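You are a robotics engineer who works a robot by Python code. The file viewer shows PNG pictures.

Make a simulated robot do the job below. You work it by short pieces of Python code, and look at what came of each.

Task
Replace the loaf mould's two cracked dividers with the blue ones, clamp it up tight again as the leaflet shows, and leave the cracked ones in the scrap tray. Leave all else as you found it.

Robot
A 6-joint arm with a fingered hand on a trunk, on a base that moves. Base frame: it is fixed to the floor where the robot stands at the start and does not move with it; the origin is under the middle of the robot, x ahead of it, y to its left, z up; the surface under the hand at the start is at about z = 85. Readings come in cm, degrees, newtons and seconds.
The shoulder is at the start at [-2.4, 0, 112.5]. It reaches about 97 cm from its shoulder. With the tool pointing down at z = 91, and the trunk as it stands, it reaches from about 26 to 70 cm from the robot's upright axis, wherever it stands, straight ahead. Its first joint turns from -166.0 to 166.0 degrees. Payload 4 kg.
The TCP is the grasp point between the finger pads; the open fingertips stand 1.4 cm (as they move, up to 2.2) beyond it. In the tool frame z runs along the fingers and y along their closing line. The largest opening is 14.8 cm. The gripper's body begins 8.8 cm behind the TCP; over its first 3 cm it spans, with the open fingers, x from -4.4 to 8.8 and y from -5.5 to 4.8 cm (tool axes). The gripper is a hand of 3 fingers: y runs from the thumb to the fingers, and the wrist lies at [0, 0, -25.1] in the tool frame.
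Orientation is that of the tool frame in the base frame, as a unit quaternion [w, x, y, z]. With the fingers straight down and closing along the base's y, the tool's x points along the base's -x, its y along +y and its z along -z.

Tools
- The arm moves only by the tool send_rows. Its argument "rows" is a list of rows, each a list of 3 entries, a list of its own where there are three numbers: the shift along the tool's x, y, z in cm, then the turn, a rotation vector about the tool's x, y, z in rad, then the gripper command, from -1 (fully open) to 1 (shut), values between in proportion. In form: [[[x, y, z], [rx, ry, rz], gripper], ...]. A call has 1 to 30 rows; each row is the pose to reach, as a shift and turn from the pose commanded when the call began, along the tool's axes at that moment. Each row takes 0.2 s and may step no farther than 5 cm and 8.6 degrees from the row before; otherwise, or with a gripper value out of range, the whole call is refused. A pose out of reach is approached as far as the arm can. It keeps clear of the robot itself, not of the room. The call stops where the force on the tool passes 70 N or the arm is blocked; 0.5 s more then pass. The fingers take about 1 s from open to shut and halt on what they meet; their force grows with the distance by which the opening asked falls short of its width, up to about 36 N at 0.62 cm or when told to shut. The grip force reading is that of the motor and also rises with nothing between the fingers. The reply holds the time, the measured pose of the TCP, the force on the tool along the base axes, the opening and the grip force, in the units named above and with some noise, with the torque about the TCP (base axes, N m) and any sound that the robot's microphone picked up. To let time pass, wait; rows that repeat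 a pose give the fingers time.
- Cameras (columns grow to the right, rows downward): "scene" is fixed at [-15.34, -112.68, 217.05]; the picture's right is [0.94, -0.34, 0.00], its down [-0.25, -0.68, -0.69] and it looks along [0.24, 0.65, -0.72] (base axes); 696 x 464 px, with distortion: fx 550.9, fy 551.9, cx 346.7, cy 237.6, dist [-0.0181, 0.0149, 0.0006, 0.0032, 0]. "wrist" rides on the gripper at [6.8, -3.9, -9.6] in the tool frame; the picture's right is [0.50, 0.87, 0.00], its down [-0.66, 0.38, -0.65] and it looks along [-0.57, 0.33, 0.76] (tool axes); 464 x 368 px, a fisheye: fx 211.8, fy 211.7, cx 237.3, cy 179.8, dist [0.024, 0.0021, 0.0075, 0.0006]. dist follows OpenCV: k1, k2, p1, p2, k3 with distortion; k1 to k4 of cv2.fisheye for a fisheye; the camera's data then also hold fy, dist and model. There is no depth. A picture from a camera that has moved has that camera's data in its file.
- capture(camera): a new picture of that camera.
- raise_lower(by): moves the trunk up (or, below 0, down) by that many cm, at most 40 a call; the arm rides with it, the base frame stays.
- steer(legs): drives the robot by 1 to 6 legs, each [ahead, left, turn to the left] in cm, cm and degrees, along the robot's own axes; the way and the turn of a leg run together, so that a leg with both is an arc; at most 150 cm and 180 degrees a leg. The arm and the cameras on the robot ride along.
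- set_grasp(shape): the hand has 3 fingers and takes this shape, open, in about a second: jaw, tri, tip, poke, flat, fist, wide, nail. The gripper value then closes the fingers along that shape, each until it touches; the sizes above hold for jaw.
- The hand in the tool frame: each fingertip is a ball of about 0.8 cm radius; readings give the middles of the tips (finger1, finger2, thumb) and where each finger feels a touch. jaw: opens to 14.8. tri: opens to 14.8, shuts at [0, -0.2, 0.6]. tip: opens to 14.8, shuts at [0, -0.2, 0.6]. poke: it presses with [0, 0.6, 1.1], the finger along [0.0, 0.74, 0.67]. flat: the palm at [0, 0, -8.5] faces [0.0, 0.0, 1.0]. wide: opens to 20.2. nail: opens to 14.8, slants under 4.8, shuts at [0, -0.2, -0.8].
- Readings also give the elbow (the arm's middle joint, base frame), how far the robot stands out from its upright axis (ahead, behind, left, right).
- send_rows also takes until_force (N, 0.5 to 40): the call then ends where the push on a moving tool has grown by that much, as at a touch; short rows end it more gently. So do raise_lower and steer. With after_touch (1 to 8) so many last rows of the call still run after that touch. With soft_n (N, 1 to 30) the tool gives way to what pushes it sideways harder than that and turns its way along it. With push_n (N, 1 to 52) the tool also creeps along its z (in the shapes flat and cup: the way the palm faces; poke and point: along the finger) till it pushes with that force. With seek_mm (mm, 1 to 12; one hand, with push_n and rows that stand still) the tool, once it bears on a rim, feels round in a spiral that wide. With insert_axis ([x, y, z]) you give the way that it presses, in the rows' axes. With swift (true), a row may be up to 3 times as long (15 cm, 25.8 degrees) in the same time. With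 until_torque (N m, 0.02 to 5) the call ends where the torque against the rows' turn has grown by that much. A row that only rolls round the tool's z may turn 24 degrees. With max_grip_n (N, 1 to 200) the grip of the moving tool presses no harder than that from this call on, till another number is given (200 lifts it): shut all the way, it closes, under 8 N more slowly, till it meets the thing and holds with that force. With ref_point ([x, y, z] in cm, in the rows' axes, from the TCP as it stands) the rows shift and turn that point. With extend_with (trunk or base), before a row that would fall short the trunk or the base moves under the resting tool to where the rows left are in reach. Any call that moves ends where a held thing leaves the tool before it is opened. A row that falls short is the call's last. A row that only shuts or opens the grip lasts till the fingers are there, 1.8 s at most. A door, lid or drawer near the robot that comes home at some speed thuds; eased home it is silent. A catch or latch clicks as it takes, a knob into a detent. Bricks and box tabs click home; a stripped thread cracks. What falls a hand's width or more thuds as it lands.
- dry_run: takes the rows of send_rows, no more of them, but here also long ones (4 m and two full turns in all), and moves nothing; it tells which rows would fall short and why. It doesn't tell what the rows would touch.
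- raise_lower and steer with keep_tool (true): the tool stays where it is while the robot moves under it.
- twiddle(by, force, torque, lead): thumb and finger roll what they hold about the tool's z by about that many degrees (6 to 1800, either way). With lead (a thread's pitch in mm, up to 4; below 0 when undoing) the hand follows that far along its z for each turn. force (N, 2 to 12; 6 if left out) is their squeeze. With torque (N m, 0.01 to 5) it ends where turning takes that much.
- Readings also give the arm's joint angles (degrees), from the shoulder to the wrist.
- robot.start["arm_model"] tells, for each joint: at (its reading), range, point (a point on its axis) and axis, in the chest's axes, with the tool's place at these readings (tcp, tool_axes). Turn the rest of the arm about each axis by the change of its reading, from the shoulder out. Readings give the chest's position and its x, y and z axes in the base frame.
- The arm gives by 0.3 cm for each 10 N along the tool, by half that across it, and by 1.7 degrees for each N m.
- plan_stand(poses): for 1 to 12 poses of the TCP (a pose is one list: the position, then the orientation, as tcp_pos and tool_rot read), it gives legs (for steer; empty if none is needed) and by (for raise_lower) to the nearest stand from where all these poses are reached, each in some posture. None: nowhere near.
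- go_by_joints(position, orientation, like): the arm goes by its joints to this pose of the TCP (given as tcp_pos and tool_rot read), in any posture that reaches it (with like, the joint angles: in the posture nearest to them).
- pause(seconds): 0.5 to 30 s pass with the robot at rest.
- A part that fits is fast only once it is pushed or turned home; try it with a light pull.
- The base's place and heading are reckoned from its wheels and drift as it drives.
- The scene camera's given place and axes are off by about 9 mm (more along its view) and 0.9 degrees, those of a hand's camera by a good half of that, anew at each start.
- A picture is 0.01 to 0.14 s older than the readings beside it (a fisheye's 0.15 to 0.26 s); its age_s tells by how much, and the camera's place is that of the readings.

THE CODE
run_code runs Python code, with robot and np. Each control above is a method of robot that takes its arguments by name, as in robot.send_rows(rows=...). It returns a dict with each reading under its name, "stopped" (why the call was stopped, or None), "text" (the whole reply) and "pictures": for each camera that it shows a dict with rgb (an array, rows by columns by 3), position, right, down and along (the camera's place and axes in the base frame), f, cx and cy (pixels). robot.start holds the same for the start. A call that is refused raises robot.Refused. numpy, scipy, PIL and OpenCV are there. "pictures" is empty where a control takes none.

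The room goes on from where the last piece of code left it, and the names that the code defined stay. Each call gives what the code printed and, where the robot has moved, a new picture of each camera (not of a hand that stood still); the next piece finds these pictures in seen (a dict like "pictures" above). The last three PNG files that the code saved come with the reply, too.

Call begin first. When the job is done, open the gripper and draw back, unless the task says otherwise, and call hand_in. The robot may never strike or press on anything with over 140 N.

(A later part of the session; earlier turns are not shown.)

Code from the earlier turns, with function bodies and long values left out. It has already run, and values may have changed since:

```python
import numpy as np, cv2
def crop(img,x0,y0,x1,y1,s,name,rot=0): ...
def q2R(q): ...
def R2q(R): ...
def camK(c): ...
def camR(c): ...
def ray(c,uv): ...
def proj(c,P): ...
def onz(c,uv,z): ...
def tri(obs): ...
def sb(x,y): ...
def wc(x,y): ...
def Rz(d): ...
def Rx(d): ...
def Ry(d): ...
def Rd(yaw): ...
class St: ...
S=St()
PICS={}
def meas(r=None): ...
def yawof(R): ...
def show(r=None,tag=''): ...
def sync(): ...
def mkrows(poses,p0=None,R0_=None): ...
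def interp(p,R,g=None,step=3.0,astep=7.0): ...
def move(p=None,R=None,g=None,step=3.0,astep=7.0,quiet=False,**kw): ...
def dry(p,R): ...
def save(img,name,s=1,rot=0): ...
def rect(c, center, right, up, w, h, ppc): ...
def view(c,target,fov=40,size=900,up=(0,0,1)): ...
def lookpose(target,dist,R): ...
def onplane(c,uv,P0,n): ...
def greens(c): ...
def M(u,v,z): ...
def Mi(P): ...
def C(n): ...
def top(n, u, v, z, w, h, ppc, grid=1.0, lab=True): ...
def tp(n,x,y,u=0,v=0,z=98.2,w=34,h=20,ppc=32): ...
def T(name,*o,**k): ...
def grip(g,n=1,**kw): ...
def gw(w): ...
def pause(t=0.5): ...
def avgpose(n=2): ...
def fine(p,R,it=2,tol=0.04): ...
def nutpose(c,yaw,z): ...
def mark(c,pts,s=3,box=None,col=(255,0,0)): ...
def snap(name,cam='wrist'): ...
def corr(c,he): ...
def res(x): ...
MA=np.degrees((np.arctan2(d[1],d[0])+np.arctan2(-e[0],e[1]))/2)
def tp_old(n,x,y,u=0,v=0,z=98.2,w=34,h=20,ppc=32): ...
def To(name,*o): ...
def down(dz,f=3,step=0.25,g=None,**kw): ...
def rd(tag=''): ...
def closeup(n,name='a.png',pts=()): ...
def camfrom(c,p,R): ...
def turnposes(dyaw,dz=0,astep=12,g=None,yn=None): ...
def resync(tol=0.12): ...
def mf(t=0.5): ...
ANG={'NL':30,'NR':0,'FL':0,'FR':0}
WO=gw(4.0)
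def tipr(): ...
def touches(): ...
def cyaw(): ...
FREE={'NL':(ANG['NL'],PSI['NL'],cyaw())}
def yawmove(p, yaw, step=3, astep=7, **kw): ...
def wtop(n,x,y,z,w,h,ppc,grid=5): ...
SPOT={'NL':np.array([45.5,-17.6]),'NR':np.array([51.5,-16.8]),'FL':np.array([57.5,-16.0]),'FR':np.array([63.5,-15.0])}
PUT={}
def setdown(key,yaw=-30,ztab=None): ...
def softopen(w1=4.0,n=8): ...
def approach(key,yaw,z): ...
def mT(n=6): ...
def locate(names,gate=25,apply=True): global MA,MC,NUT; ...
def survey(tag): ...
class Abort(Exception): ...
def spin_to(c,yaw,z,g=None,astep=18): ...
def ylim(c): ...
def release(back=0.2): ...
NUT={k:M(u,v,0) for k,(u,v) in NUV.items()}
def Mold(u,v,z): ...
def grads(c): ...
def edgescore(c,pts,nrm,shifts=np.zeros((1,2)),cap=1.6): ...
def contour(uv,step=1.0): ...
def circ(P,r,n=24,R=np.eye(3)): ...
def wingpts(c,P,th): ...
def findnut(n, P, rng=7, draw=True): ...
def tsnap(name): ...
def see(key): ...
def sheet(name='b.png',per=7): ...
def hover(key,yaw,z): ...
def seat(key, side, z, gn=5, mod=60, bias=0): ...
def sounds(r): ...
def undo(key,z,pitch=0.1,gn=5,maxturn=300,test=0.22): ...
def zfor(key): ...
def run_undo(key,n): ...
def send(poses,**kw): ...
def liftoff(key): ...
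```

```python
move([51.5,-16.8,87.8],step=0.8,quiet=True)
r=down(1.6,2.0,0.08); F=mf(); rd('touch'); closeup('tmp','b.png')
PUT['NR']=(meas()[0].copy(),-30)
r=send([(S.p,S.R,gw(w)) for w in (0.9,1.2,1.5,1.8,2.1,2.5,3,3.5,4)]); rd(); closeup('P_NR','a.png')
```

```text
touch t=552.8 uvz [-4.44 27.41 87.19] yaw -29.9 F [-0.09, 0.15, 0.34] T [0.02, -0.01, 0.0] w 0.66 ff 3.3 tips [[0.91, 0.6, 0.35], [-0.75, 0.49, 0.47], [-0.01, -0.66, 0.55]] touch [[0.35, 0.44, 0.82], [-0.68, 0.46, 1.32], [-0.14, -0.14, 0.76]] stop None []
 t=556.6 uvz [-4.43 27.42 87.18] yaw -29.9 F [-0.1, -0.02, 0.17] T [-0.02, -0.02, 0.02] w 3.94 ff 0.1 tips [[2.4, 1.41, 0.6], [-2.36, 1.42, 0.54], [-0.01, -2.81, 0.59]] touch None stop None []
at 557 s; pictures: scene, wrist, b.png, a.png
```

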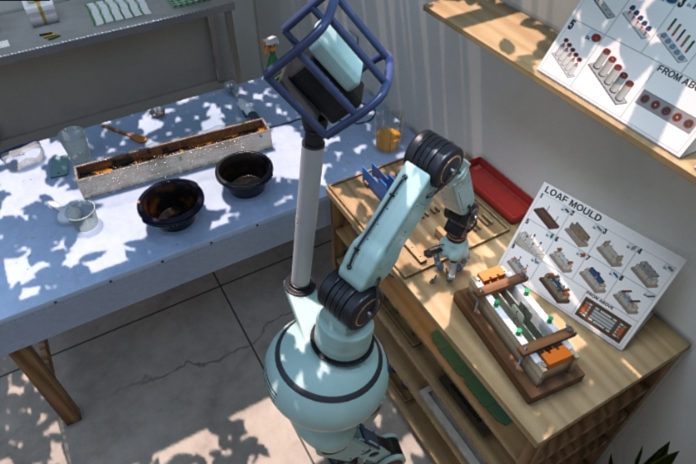

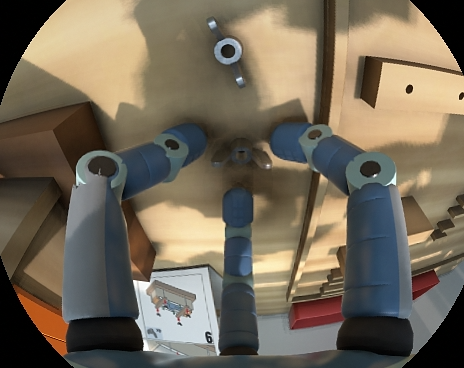

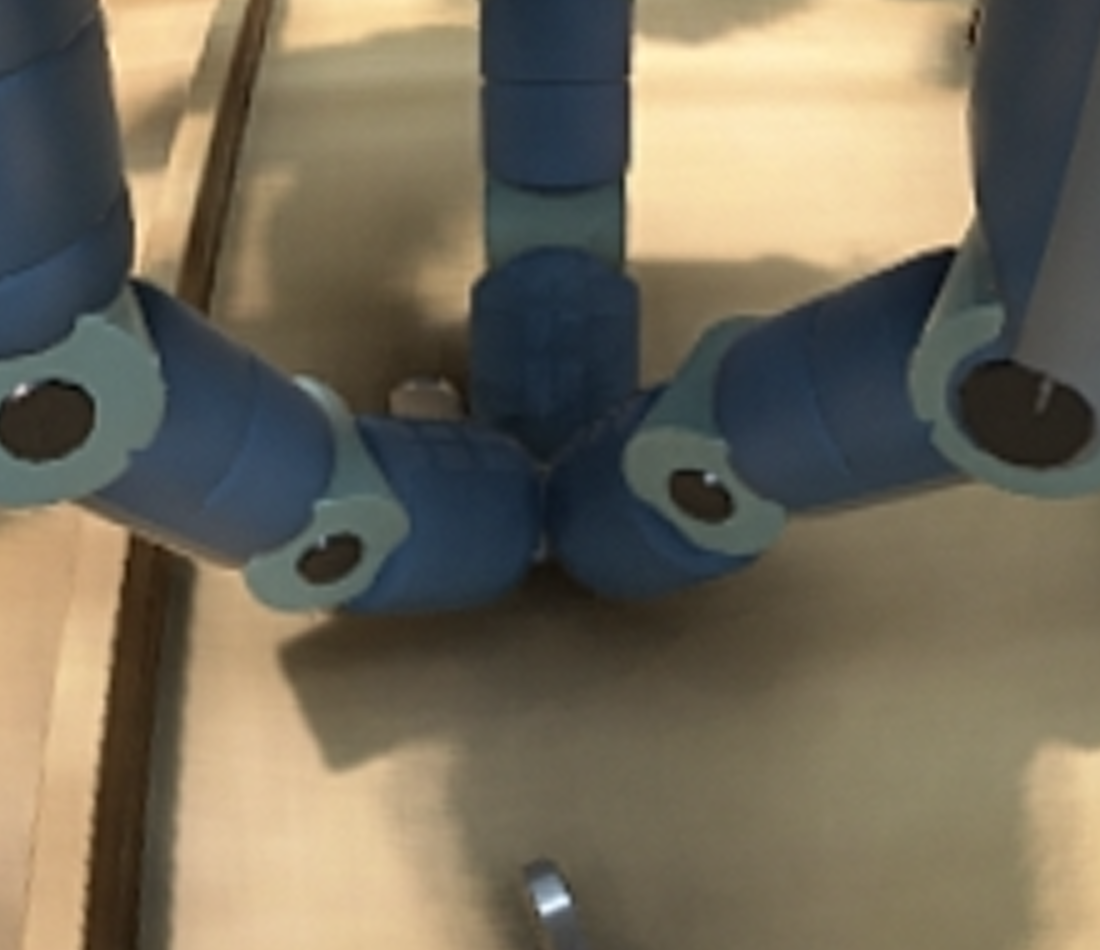

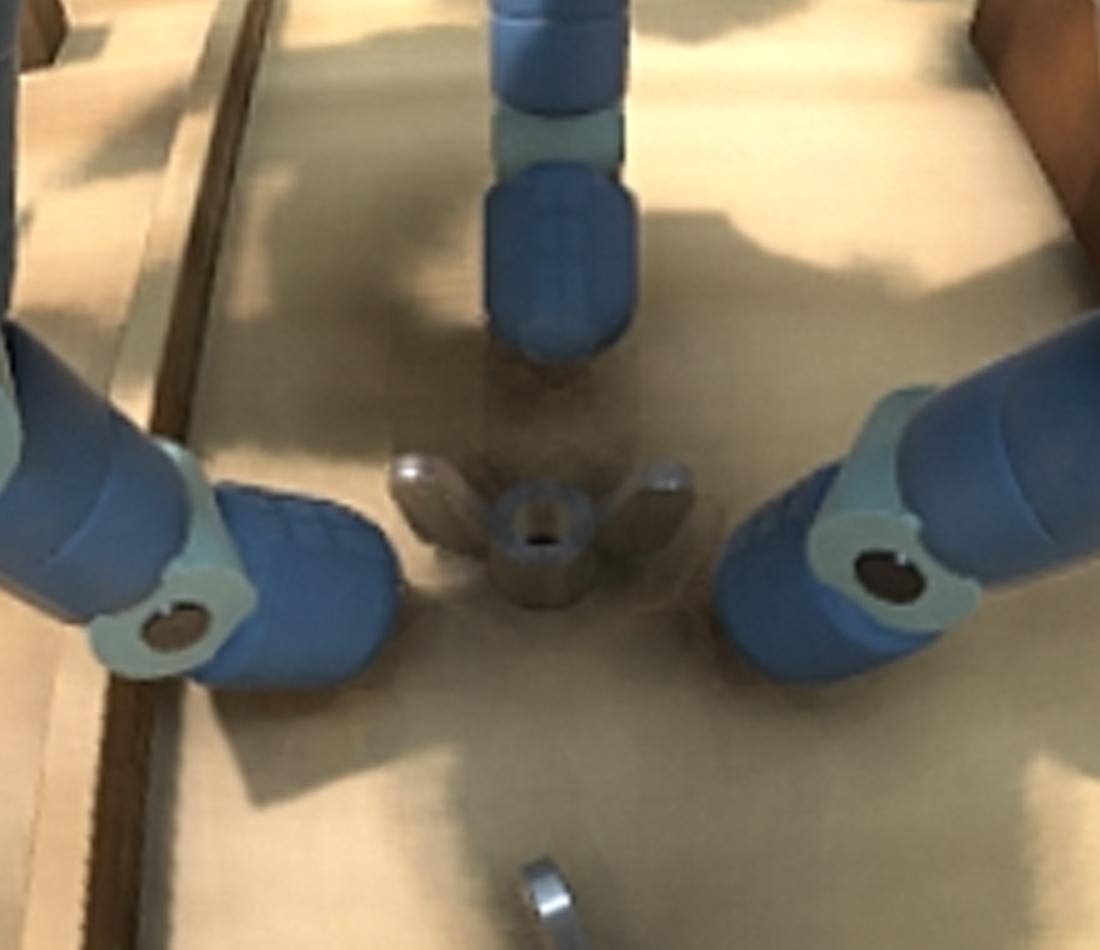

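```python
def null_lat(n=4,tol=0.7,k=0.035,mx=0.12):
    for i in range(n):
        F=mf(); f=F[:2]
        if np.linalg.norm(f)<tol: break
        d=f*k; d*=min(1,mx/np.linalg.norm(d)); move(S.p+np.r_[d,0],quiet=True)
    return F
def undo(key,z,pitch=0.1,gn=5,maxturn=300,test=0.22):
    lo,hi=ylim(NUT[key])
    y0=seat(key,-1,z,gn); d=min(hi-y0,maxturn)
    r=send(turnposes(d,pitch*d/360,15),until_torque=0.25); F1=mf(); T1=S.r['torque']; z1=meas()[0][2]; r1=tipr()
    d=cyaw()-y0
    if r['stopped'] and np.linalg.norm(F1)>6: rd('STOP'); raise Abort
    ANG[key]+=d-15; S.lift=0; F2=np.array([0,0,-9.])
    if ANG[key]>1200:
        F1=null_lat()
        move(S.p+[0,0,test],quiet=True); F2=mf(1.0); S.lift=test
        if F2[2]>-1.5:
            move(S.p+[0,0,0.15],quiet=True); F3=mf(1.0); S.lift+=0.15; print('   pull',F2,'more',F3); F2=F3
    print(key,'ang %.0f'%ANG[key],'F1',F1,'Tz',T1[2],'r',r1,'pull',F2,'z %.2f %.2f'%(z1,meas()[0][2]),sounds(r))
    return F2[2]
def liftoff(key):
    FREE[key]=(ANG[key],cyaw())
    for i in range(3):
        null_lat(); move(S.p+[0,0,0.18],quiet=True); F=mf(); print(F,S.r['grip_width'],tipr())
        if F[2]<-2.5: raise Abort
    move(S.p+[0,0,4],step=0.7,quiet=True); pause(); print(S.r['grip_width'],touches())
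    closeup('H_'+key,'a.png')
def zfor(key): return max(99.76,99.42+ANG[key]/3600)
def goto_nut(key,yaw=-230):
    move([S.p[0],S.p[1],max(S.p[2],104)],step=2.5,quiet=True); grip(WO)
    yawmove(NUT[key]+[0,0,103.5],yaw); move(NUT[key]+[0,0,101.5],quiet=True); resync(0.1); move(NUT[key]+[0,0,100.6],step=0.5,quiet=True,until_force=4)
goto_nut('FR',-240)
run_undo('FR',3)
```

```text
seat FR ang -0 yaw -270 off [0.04 0.06] r [1.12 1.07 1.26] F [-1.66  1.71  0.04] z 99.63 tz [0.56, 0.75, 0.76]
FR ang 285 F1 [-0.24  5.37  3.92] Tz 0.0 r [1.09 0.89 0.73] pull [ 0.  0. -9.] z 100.14 100.14 []
  seat FR ang 297 yaw -213 off [-0.07  0.14] r [1.15 1.62 1.57] F [-0.24  0.5  -0.06] z 99.74 tz [0.7, 0.54, 0.58]
   [stop] stopped in row 14: the held thing left the tool; the commanded pose is now the measured one [0.04, 0.01, 0.03] [-0.1, 0.0, 1.1]
FR ang 448 F1 [-0.04  0.31  0.39] Tz 0.02 r [1.23 1.46 1.54] pull [ 0.  0. -9.] z 99.76 99.76 []
  seat FR ang 462 yaw -228 off [0.07 0.01] r [1.16 1.33 1.68] F [-0.33  0.87  0.25] z 99.9 tz [0.78, 0.44, 0.48]
   [stop] stopped in row 15: the held thing left the tool; the commanded pose is now the measured one [0.01, -0.02, -0.06] [0.8, 0.6, 0.7]
FR ang 632 F1 [0.07 0.71 0.69] Tz 0.02 r [1.3  1.15 1.47] pull [ 0.  0. -9.] z 99.88 99.88 []
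at 609 s; pictures: scene, wrist, b.png
```

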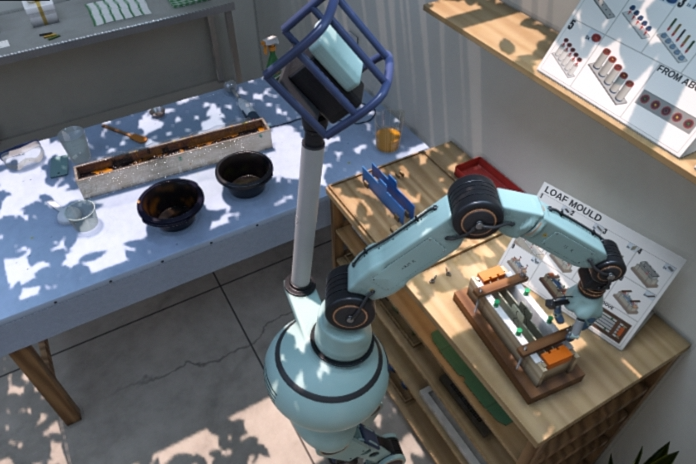

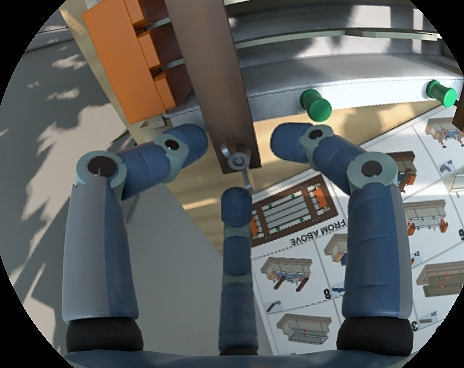

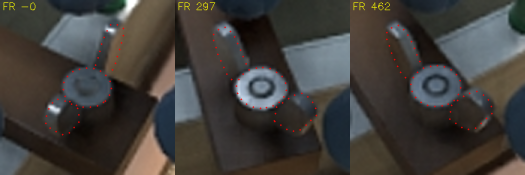

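```python
def undo(key,z,pitch=0.1,gn=5,maxturn=300,test=0.22):
    lo,hi=ylim(NUT[key])
    last=ANG[key]>1130
    y0=seat(key,-1,z,4.5 if last else gn,mod=180 if last else 60); d=min(hi-y0,maxturn)
    if not last: d=min(d,1290-ANG[key])
    r=send(turnposes(d,pitch*d/360,15),until_torque=0.25); F1=mf(); T1=S.r['torque']; z1=meas()[0][2]; r1=tipr()
    d=cyaw()-y0
    if r['stopped'] and np.linalg.norm(F1)>6: rd('STOP'); raise Abort
    ANG[key]+=d-8; S.lift=0; F2=np.array([0,0,-9.])
    if ANG[key]>1200:
        F1=null_lat()
        move(S.p+[0,0,test],quiet=True); F2=mf(1.0); S.lift=test
        if F2[2]>-1.5:
            move(S.p+[0,0,0.15],quiet=True); F3=mf(1.0); S.lift+=0.15; print('   pull',F2,'more',F3); F2=F3
    print(key,'ang %.0f'%ANG[key],'F1',F1,'Tz',T1[2],'r',r1,'pull',F2,'z %.2f %.2f'%(z1,meas()[0][2]),sounds(r))
    return F2[2]
run_undo('FR',8)
```

```text
seat FR ang 645 yaw -225 off [0.08 0.  ] r [1.05 1.54 1.79] F [-0.64  0.63  0.26] z 99.85 tz [0.65, 0.47, 0.53]
   [stop] stopped in row 8: the held thing left the tool; the commanded pose is now the measured one [0.01, -0.02, 0.04] [0.6, -0.9, -0.1]
FR ang 733 F1 [ 0.66 -0.4   0.23] Tz 0.02 r [1.08 1.33 1.68] pull [ 0.  0. -9.] z 99.93 99.93 []
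  seat FR ang 747 yaw -243 off [ 0.03 -0.04] r [1.16 1.24 1.35] F [-0.04 -0.75  0.23] z 99.82 tz [0.72, 0.59, 0.74]
FR ang 1024 F1 [-1.74  3.31  0.07] Tz -0.01 r [1.16 1.24 1.35] pull [ 0.  0. -9.] z 99.81 99.81 []
  seat FR ang 1017 yaw -273 off [-0.11  0.03] r [1.54 1.39 1.25] F [ 0.73 -0.47  0.09] z 99.75 tz [0.47, 0.64, 0.63]
   pull [ 0.68 -0.36 -1.41] more [ 0.11 -0.49  1.83]
FR ang 1282 F1 [-0.41 -0.71 -0.1 ] Tz -0.06 r [1.36 1.22 1.21] pull [ 0.11 -0.49  1.83] z 99.77 100.44 []
at 657 s; pictures: scene, wrist, b.png, a.png
```

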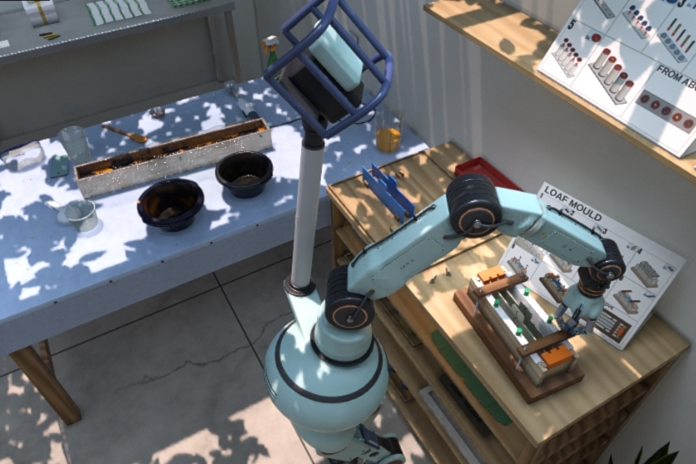

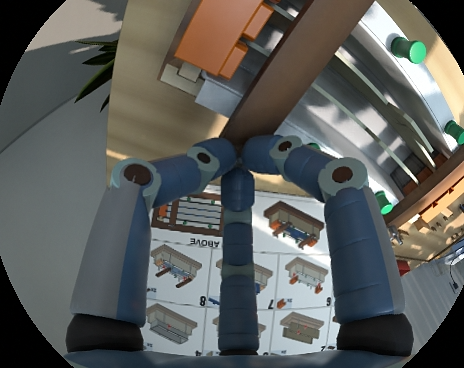

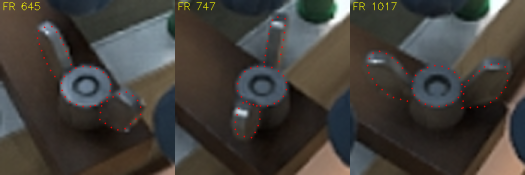

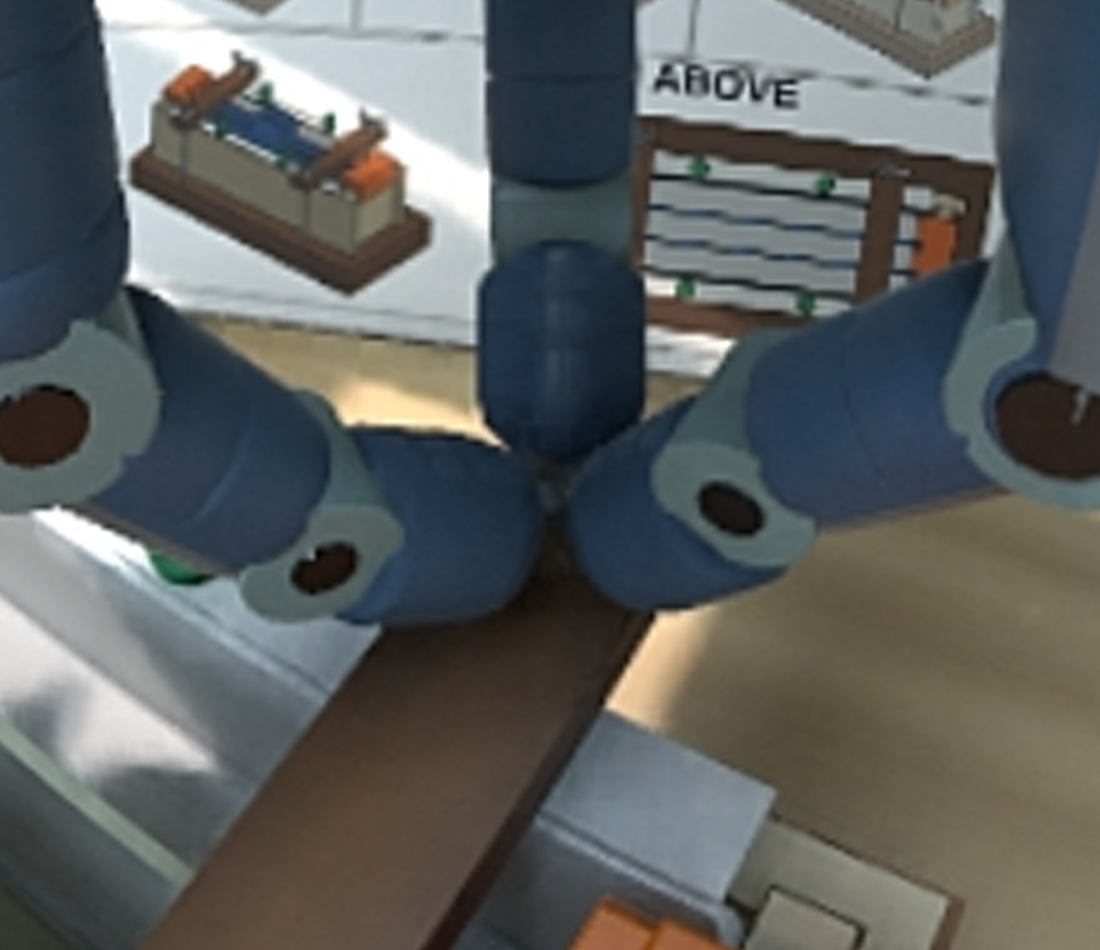

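```python
grip(WO)
run_undo('FR',3)
```

```text
seat FR ang 1293 yaw -237 off [ 0.1  -0.06] r [1.26 1.16 1.3 ] F [-1.07  0.62 -0.17] z 99.82 tz [0.65, 0.69, 0.73]
   pull [-0.15  0.1  -0.16] more [ 0.    0.12 -0.11]
FR ang 1564 F1 [-0.37 -0.01  0.12] Tz 0.02 r [1.19 1.08 1.3 ] pull [ 0.    0.12 -0.11] z 99.86 100.36 []
at 679 s; pictures: scene, wrist, b.png, a.png
```

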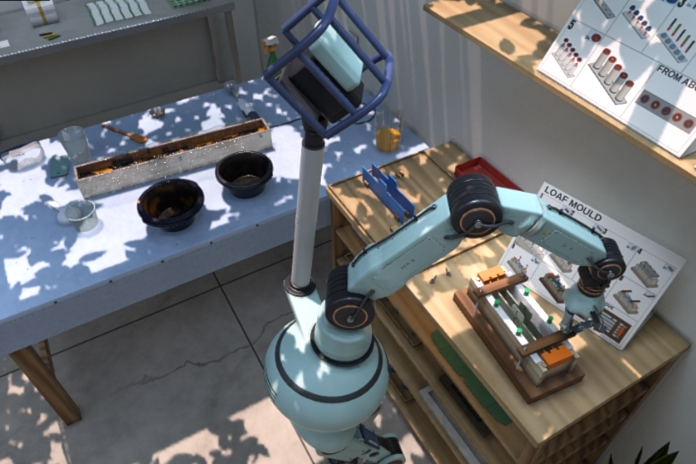

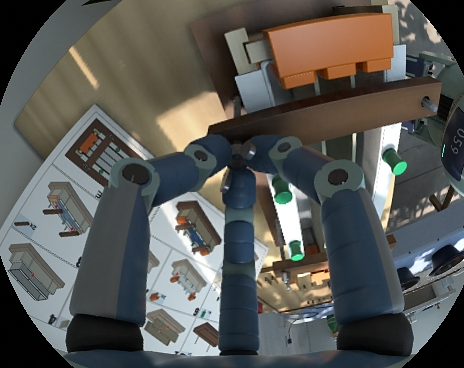

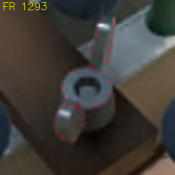

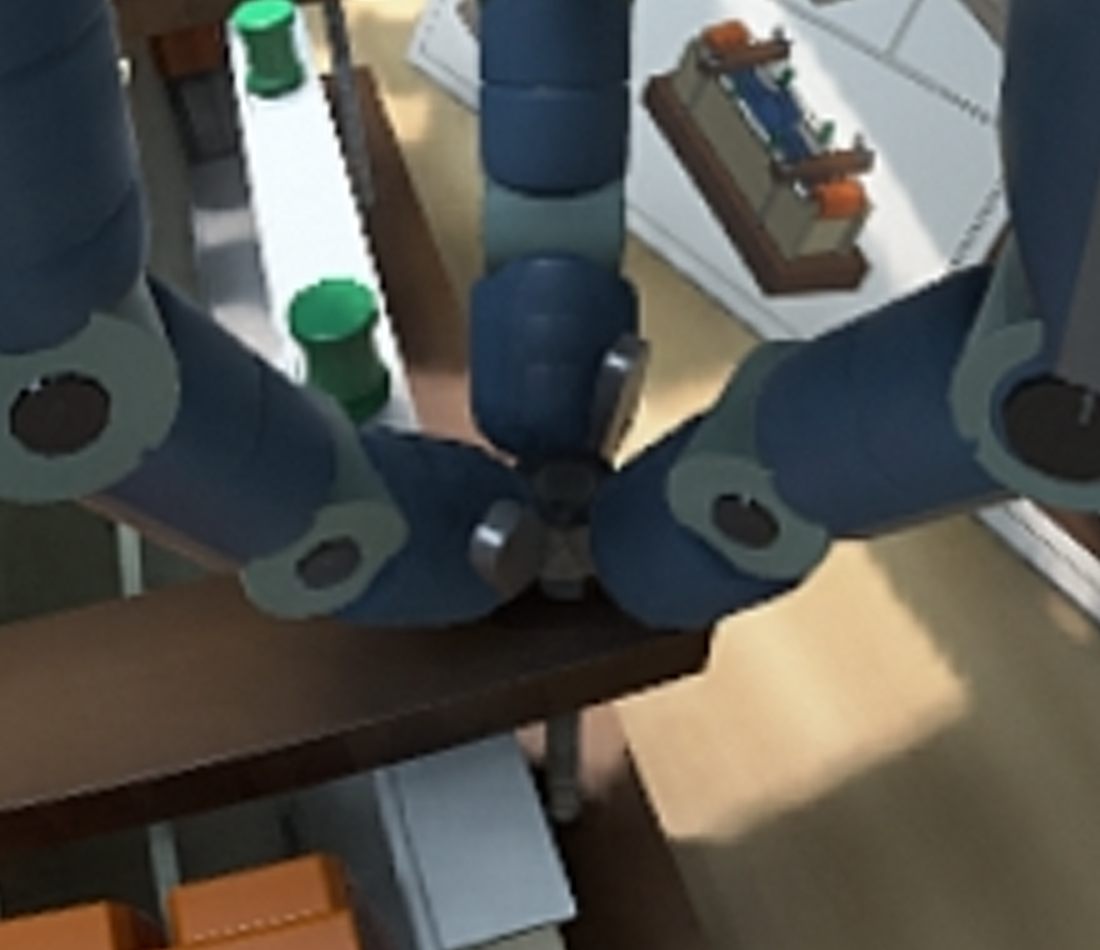

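```python
liftoff('FR'); grip(1.0,max_grip_n=4)
def carry_down(key):
    x,y=SPOT[key]
    assert all(t is not None for t in touches())
    yawmove([x,y,max(S.p[2],104)],-30,step=2.0,astep=5)
    move([x,y,91],step=1.5,quiet=True,until_force=6); resync(0.1); move([x,y,87.6],Rd(MA-30),step=0.8,quiet=True,until_force=4)
    r=down(1.5,2.0,0.08); F=mf(); rd('touch'); PUT[key]=(meas()[0].copy(),-30)
    assert meas()[0][2]<87.3
    w0=S.r['grip_width']
    send([(S.p,S.R,gw(w)) for w in np.linspace(w0+0.35,4,8)]); closeup('P_'+key,'b.png')
carry_down('FR')
```

```text
[-0.01 -0.14 -0.09] 0.65 [1.18 1.09 1.23]
[ 0.08  0.1  -0.03] 0.65 [1.18 1.09 1.23]
[ 0.06 -0.01 -0.15] 0.65 [1.18 1.09 1.23]
0.65 [[0.76, 0.18, 0.69], [-0.6, 0.27, 0.7], [0.12, -0.79, 0.73]]
touch t=702.7 uvz [ 7.28 28.47 86.6 ] yaw -29.8 F [0.15, 0.22, 0.17] T [0.03, -0.03, 0.01] w 0.82 ff 3.7 tips [[1.16, 0.58, 0.62], [-0.95, 0.54, 0.59], [0.04, -1.29, 0.52]] touch [[0.74, 0.25, 0.6], [-0.53, 0.2, 0.84], [0.13, -0.77, 0.69]] stop None []
at 707 s; pictures: scene, wrist, a.png, b.png
```

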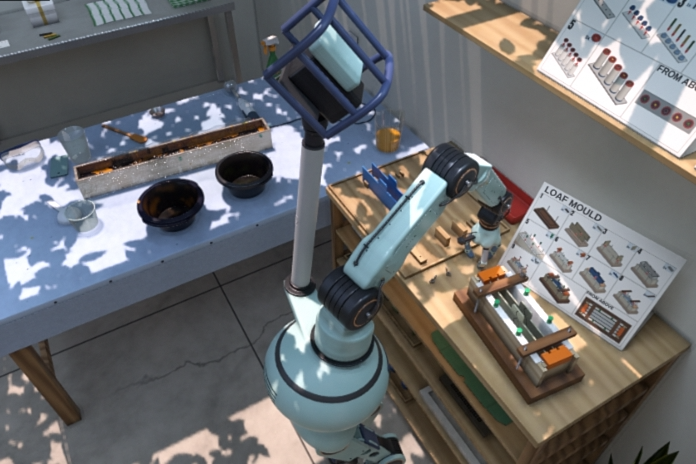

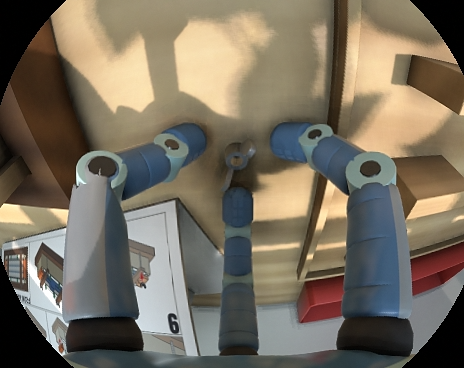

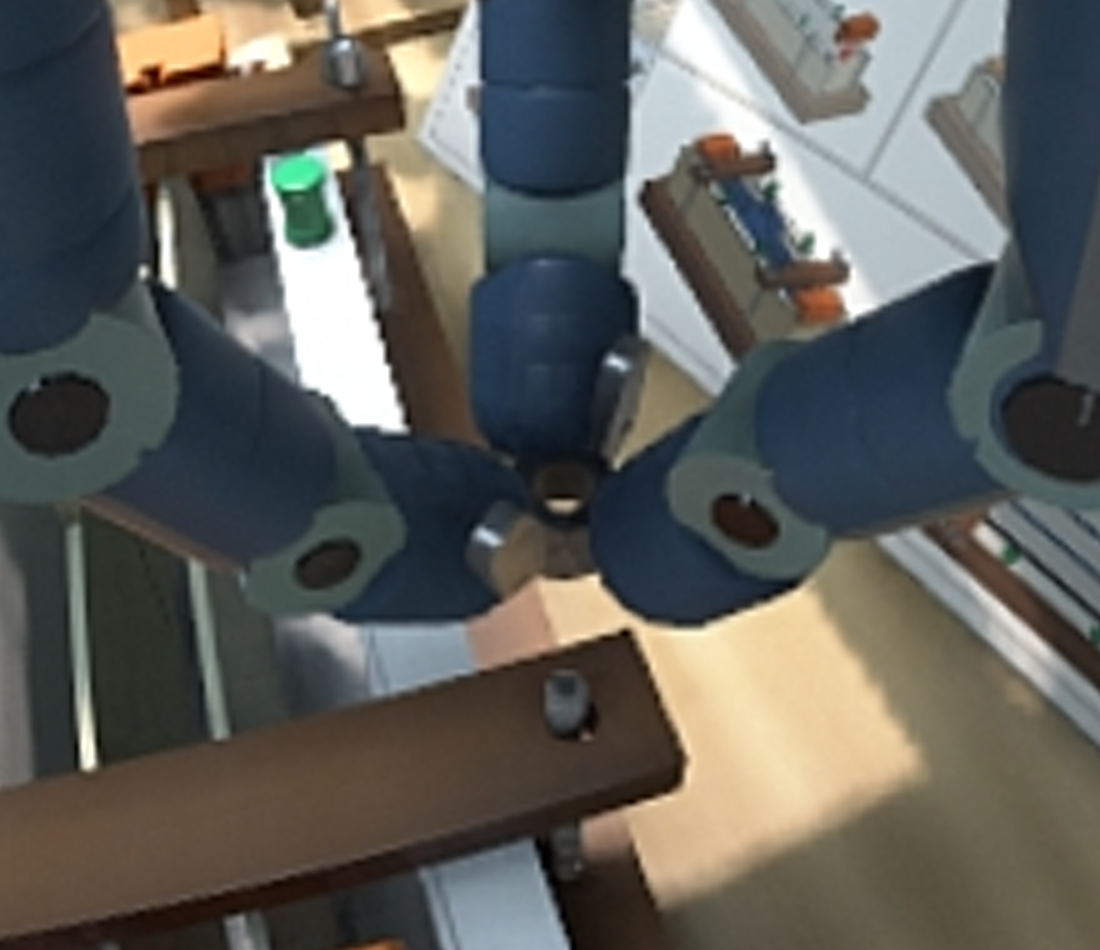

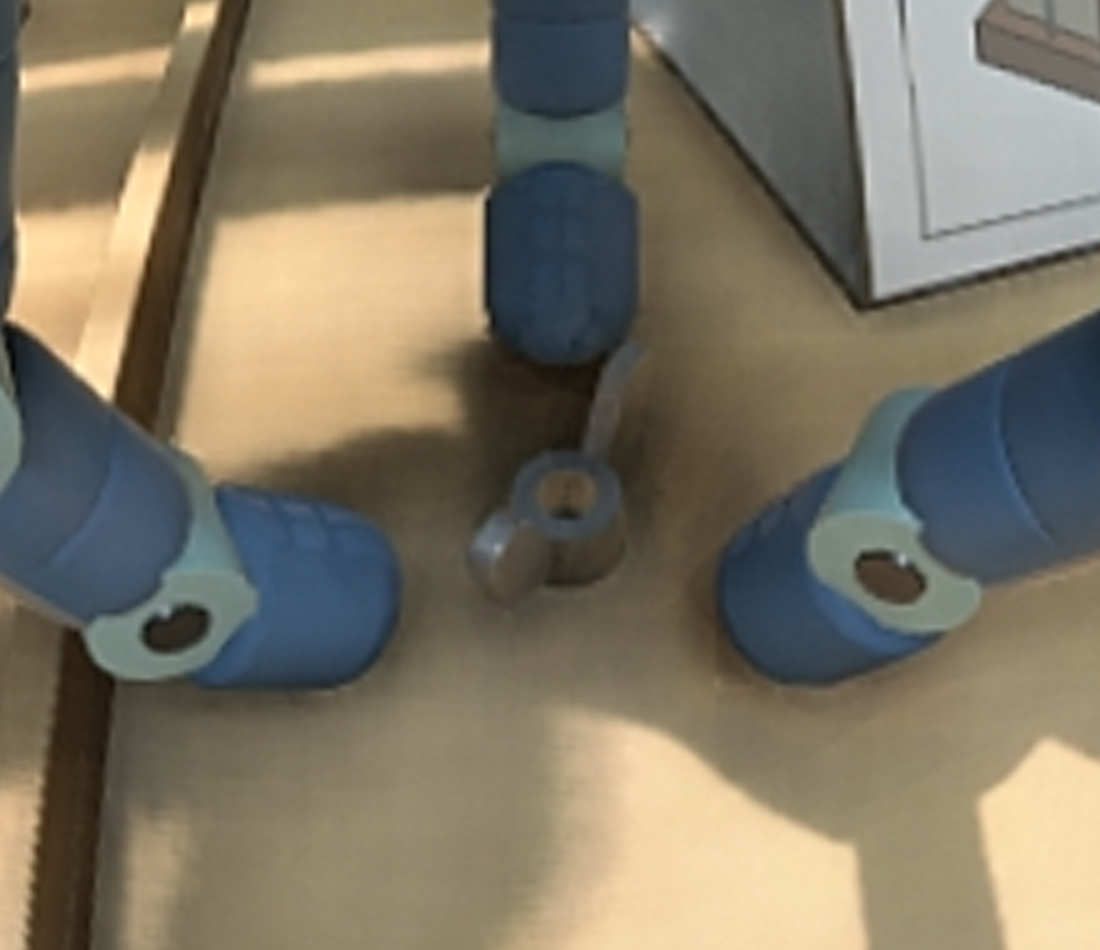

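```python
goto_nut('FL',-90)
key='FL'; y0=seat(key,+1,99.74,5,mod=180)
print((mT(4)*100).round(1))
for i in range(3):
    r=send(turnposes(-10,0,5),until_torque=0.1); print(round(cyaw(),1),(mT(4)*100).round(1),S.r['mean force'],tipr(),meas()[0][2])
    if r['stopped']: break
grip(WO); f,off=see(key); print(ANG,off); sheet()
```

```text
seat FL ang -0 yaw -90 off [0.05 0.1 ] r [1.15 1.23 1.11] F [2.08 1.02 0.72] z 99.7 tz [0.51, 0.5, 0.93]
[-1.  1. -2.]
-100.5 [-0.5  2.   5.2] [3.31, 0.81, 2.04] [1.17 1.34 1.09] 99.67
-110.5 [3.  3.5 5. ] [2.15, 2.13, 1.27] [1.17 1.34 1.09] 99.72
-120.5 [1.2 2.5 5.3] [3.7, 1.96, 2.38] [1.17 1.34 1.09] 99.7
{'NL': np.float64(1649.0631809253753), 'NR': np.float64(1489.9950377772832), 'FL': np.float64(-18.45306850235697), 'FR': np.float64(1563.9910323719803)} [0.17 0.15]
at 731 s; pictures: scene, wrist, b.png
```

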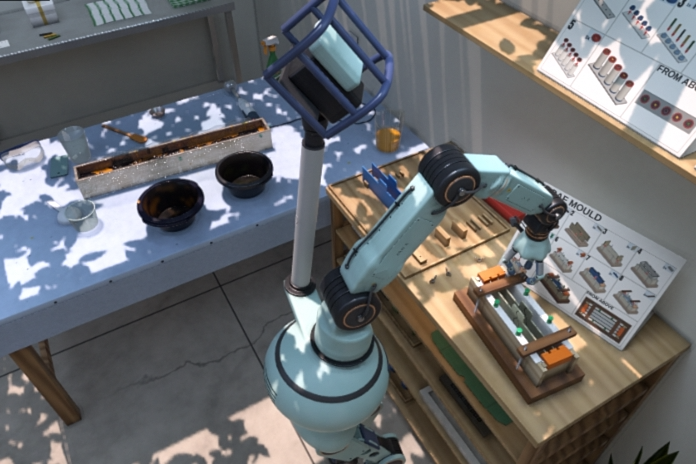

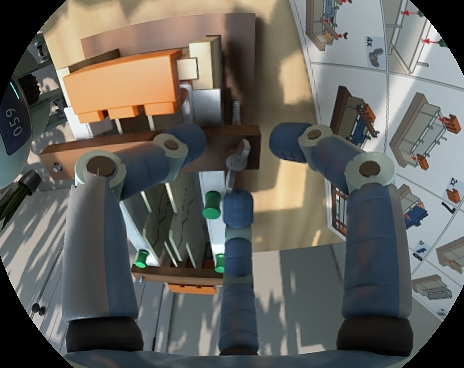

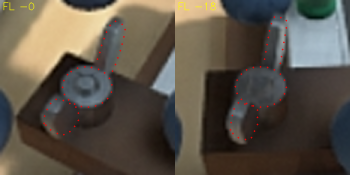

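```python
def undo(key,z,pitch=0.1,gn=5,maxturn=300,test=0.2):
    lo,hi=ylim(NUT[key])
    last=ANG[key]>1130
    y0=seat(key,-1,z,4.5 if last else gn,mod=180 if last else 60); d=min(hi-y0,maxturn)
    if not last: d=min(d,1290-ANG[key])
    r=send(turnposes(d,pitch*d/360,15),until_torque=0.25); F1=mf(); T1=S.r['torque']; z1=meas()[0][2]; r1=tipr()
    d=cyaw()-y0
    if r['stopped'] and np.linalg.norm(F1)>6: rd('STOP'); raise Abort
    ANG[key]+=d-8; S.lift=0; F2=np.array([0,0,-9.])
    if ANG[key]>1310:
        F1=null_lat()
        move(S.p+[0,0,test],quiet=True); F2=mf(1.0); S.lift=test
        if F2[2]>-1.2:
            move(S.p+[0,0,0.15],quiet=True); F3=mf(1.0); S.lift+=0.15; print('   pull',F2,'more',F3); F2=F3
    print(key,'ang %.0f'%ANG[key],'F1',F1,'Tz',T1[2],'r',r1,'pull',F2,'z %.2f %.2f'%(z1,meas()[0][2]),sounds(r))
    return -abs(F2[2])
run_undo('FL',10)
```

```text
seat FL ang -18 yaw -228 off [ 0.04 -0.03] r [1.19 1.34 1.08] F [3.8  0.46 1.16] z 99.64 tz [0.55, 0.79, 0.64]
FL ang 265 F1 [ 2.38 -3.32  0.64] Tz -0.01 r [1.27 1.2  1.16] pull [ 0.  0. -9.] z 99.72 99.72 []
  seat FL ang 273 yaw -237 off [-0.03  0.05] r [1.15 1.36 1.8 ] F [-0.55  1.03  0.05] z 99.68 tz [0.78, 0.51, 0.55]
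FL ang 565 F1 [-0.46  0.46  1.72] Tz -0.01 r [1.22 1.33 1.52] pull [ 0.  0. -9.] z 99.81 99.81 []
  seat FL ang 564 yaw -246 off [0.04 0.02] r [1.24 1.09 1.32] F [-2.41  0.49  0.35] z 99.79 tz [0.54, 0.66, 0.75]
FL ang 856 F1 [-0.21  6.49  1.65] Tz -0.01 r [1.39 1.   1.18] pull [ 0.  0. -9.] z 99.84 99.84 []
  seat FL ang 861 yaw -189 off [ 0.05 -0.13] r [1.16 1.58 1.58] F [-1.06  0.47  0.07] z 99.69 tz [0.61, 0.63, 0.51]
FL ang 1105 F1 [-0.05  0.46  0.04] Tz -0.03 r [1.22 1.54 1.54] pull [ 0.  0. -9.] z 99.87 99.87 []
  seat FL ang 1107 yaw -243 off [-0.05  0.01] r [1.3  1.13 1.39] F [-2.35  0.38  0.39] z 99.7 tz [0.56, 0.69, 0.69]
FL ang 1282 F1 [ 4.3  -0.34 -0.51] Tz -0.01 r [1.26 1.11 1.3 ] pull [ 0.  0. -9.] z 99.84 99.84 []
  seat FL ang 1284 yaw -246 off [-0.11  0.02] r [1.18 1.11 1.38] F [-1.68  1.09 -0.34] z 99.72 tz [0.52, 0.74, 0.56]
   pull [-0.08  0.06 -0.05] more [ 0.17  0.27 -0.27]
FL ang 1576 F1 [ 0.17  0.85 -0.08] Tz 0.0 r [1.26 1.1  1.38] pull [ 0.17  0.27 -0.27] z 99.78 100.20 []
at 827 s; pictures: scene, wrist, b.png, a.png
```

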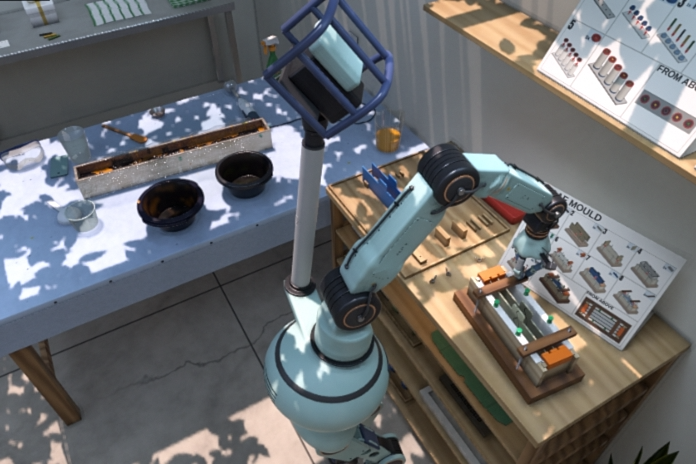

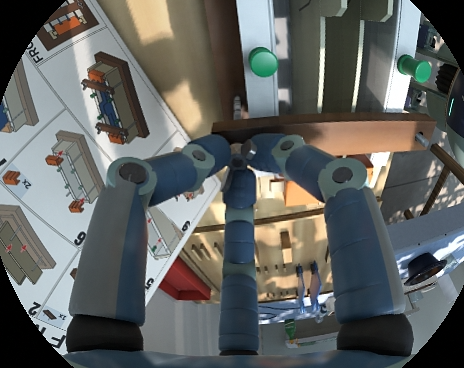

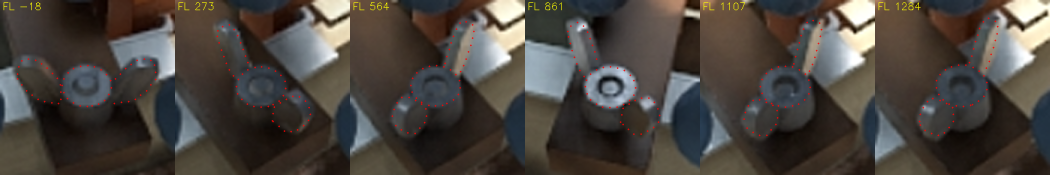

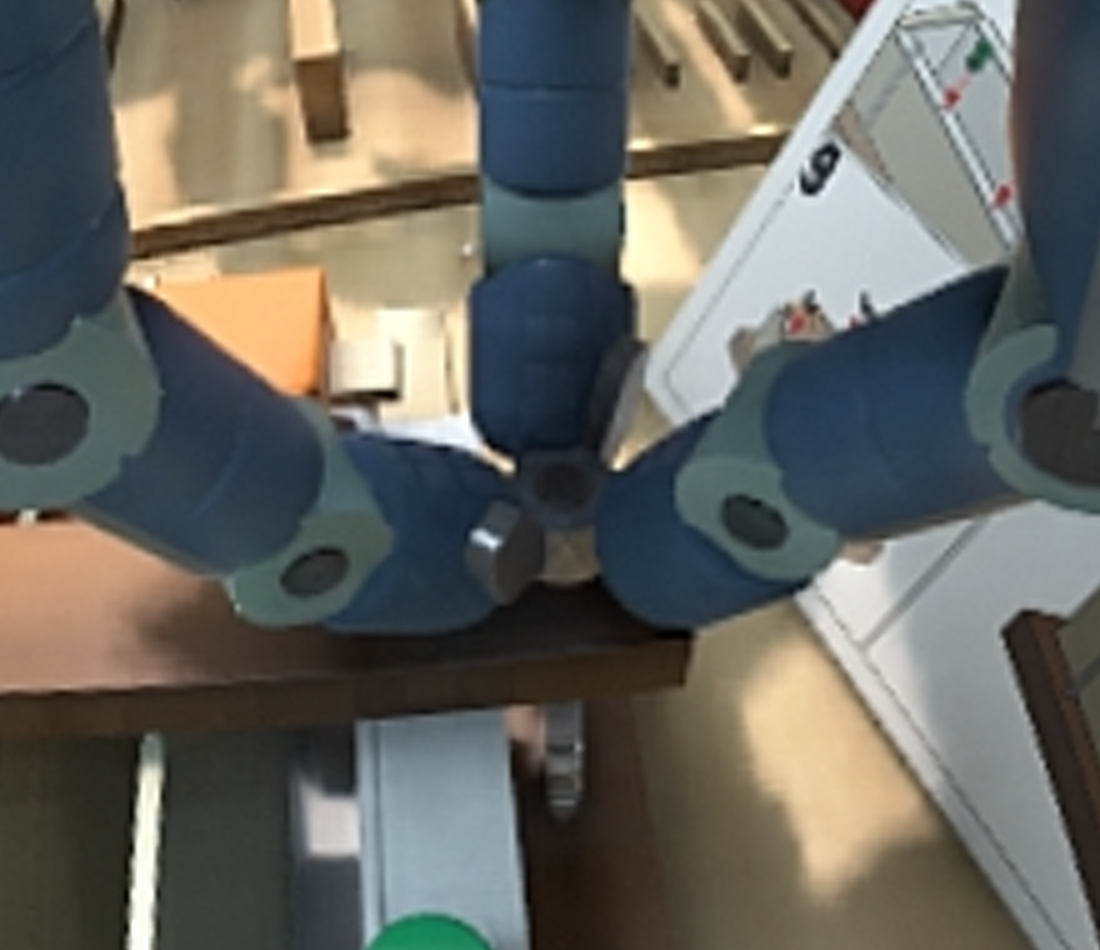

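```python
liftoff('FL'); grip(1.0,max_grip_n=4); carry_down('FL')
move([S.p[0],S.p[1],105],step=2,quiet=True)
nm=survey('S2'); locate(nm,12)
save(np.vstack([top(n,0,0,97.8,34,20,30) for n in (nm[0],nm[2])]),'a.png')
```

```text
[ 0.38  0.5  -0.28] 0.96 [1.31 1.   1.42]
[ 0.17  0.13 -0.26] 0.96 [1.31 1.   1.42]
[-0.35 -0.14 -0.04] 0.96 [1.31 1.   1.42]
0.96 [[0.99, 0.1, 0.56], [-0.61, 0.05, 0.66], [0.18, -0.75, 0.56]]
touch t=850.4 uvz [ 1.44 27.77 86.53] yaw -30.2 F [0.38, 0.37, 0.62] T [0.01, 0.0, 0.0] w 0.96 ff 2.8 tips [[1.16, 0.6, 0.45], [-0.78, 0.62, 0.63], [-0.03, -1.42, 0.58]] touch [[1.01, 0.03, 0.62], [-0.63, 0.18, 0.71], [0.28, -0.77, 0.54]] stop None []
mould [ 57.82 -43.81   3.42] shift [ 0.07 -0.01 -0.03] n 12 rms 0.73
at 868 s; pictures: scene, wrist, b.png, a.png
```

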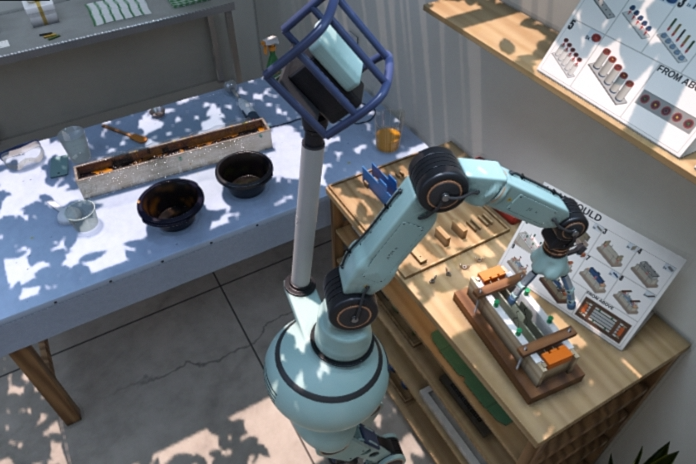

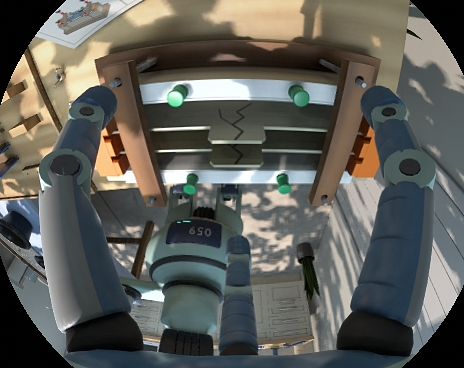

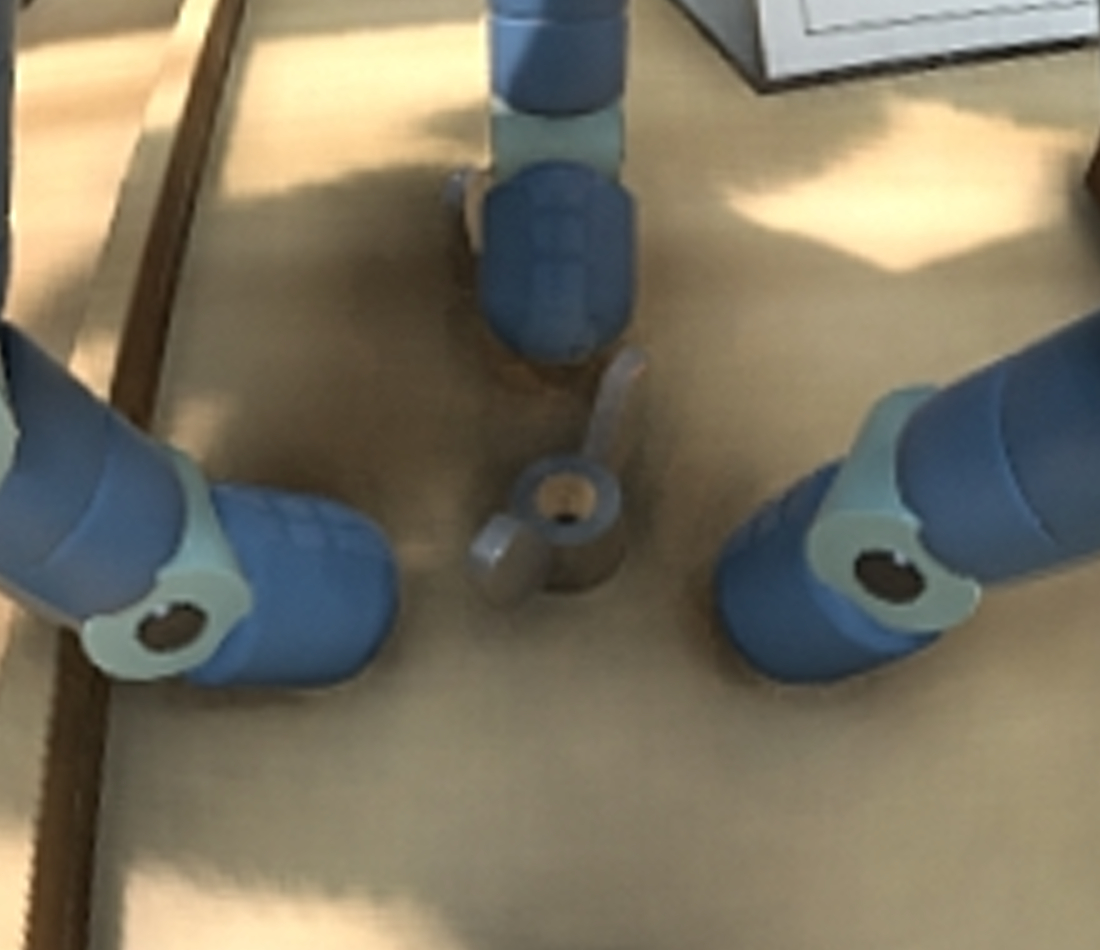

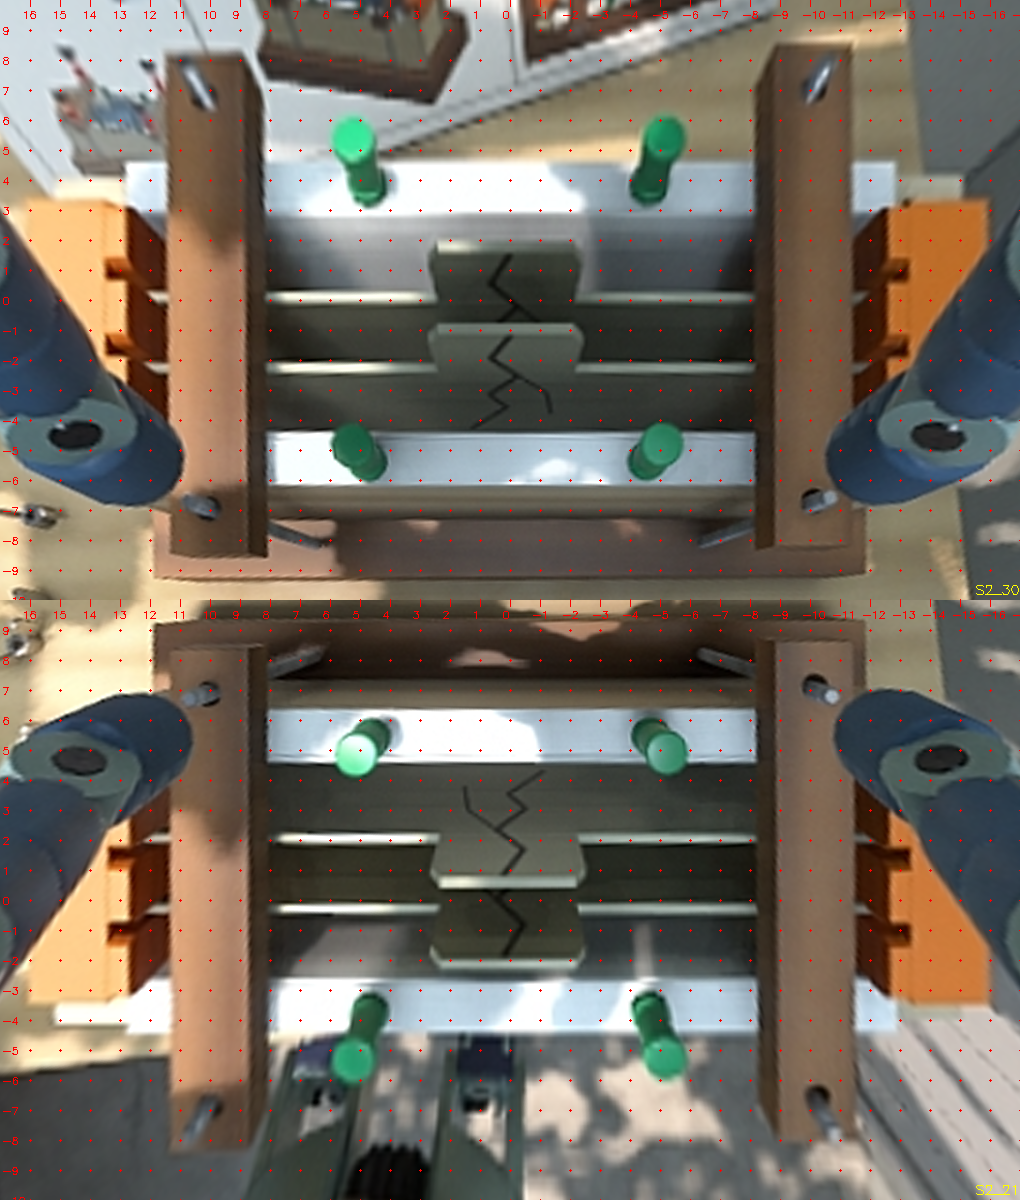

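```python
yawmove([55,-20,108],-120)
for n,p,R in [('G1',[52,-6,105],Rd(-120)),('G2',[48,-5,105],Rd(-21)),('G3',[50,2,106],Rd(65)),('G4',[40,16,106],Rd(-21)),('G5',[52,12,107],Rd(-21))]:
    r=move(p,R,quiet=True); snap(n)
    if r['stopped']: break
save(np.vstack([np.hstack([PICS[n]['rgb'][::-1,::-1] for n in ('G1','G2','G3')]),np.hstack([PICS[n]['rgb'][::-1,::-1] for n in ('G4','G5','G5')])]),'a.png',1.2)
save(np.hstack([wtop(n,54,-3,88,24,28,25,grid=2) for n in ('G2','G3')]),'b.png')
```

```text
at 886 s; pictures: scene, wrist, a.png, b.png
```

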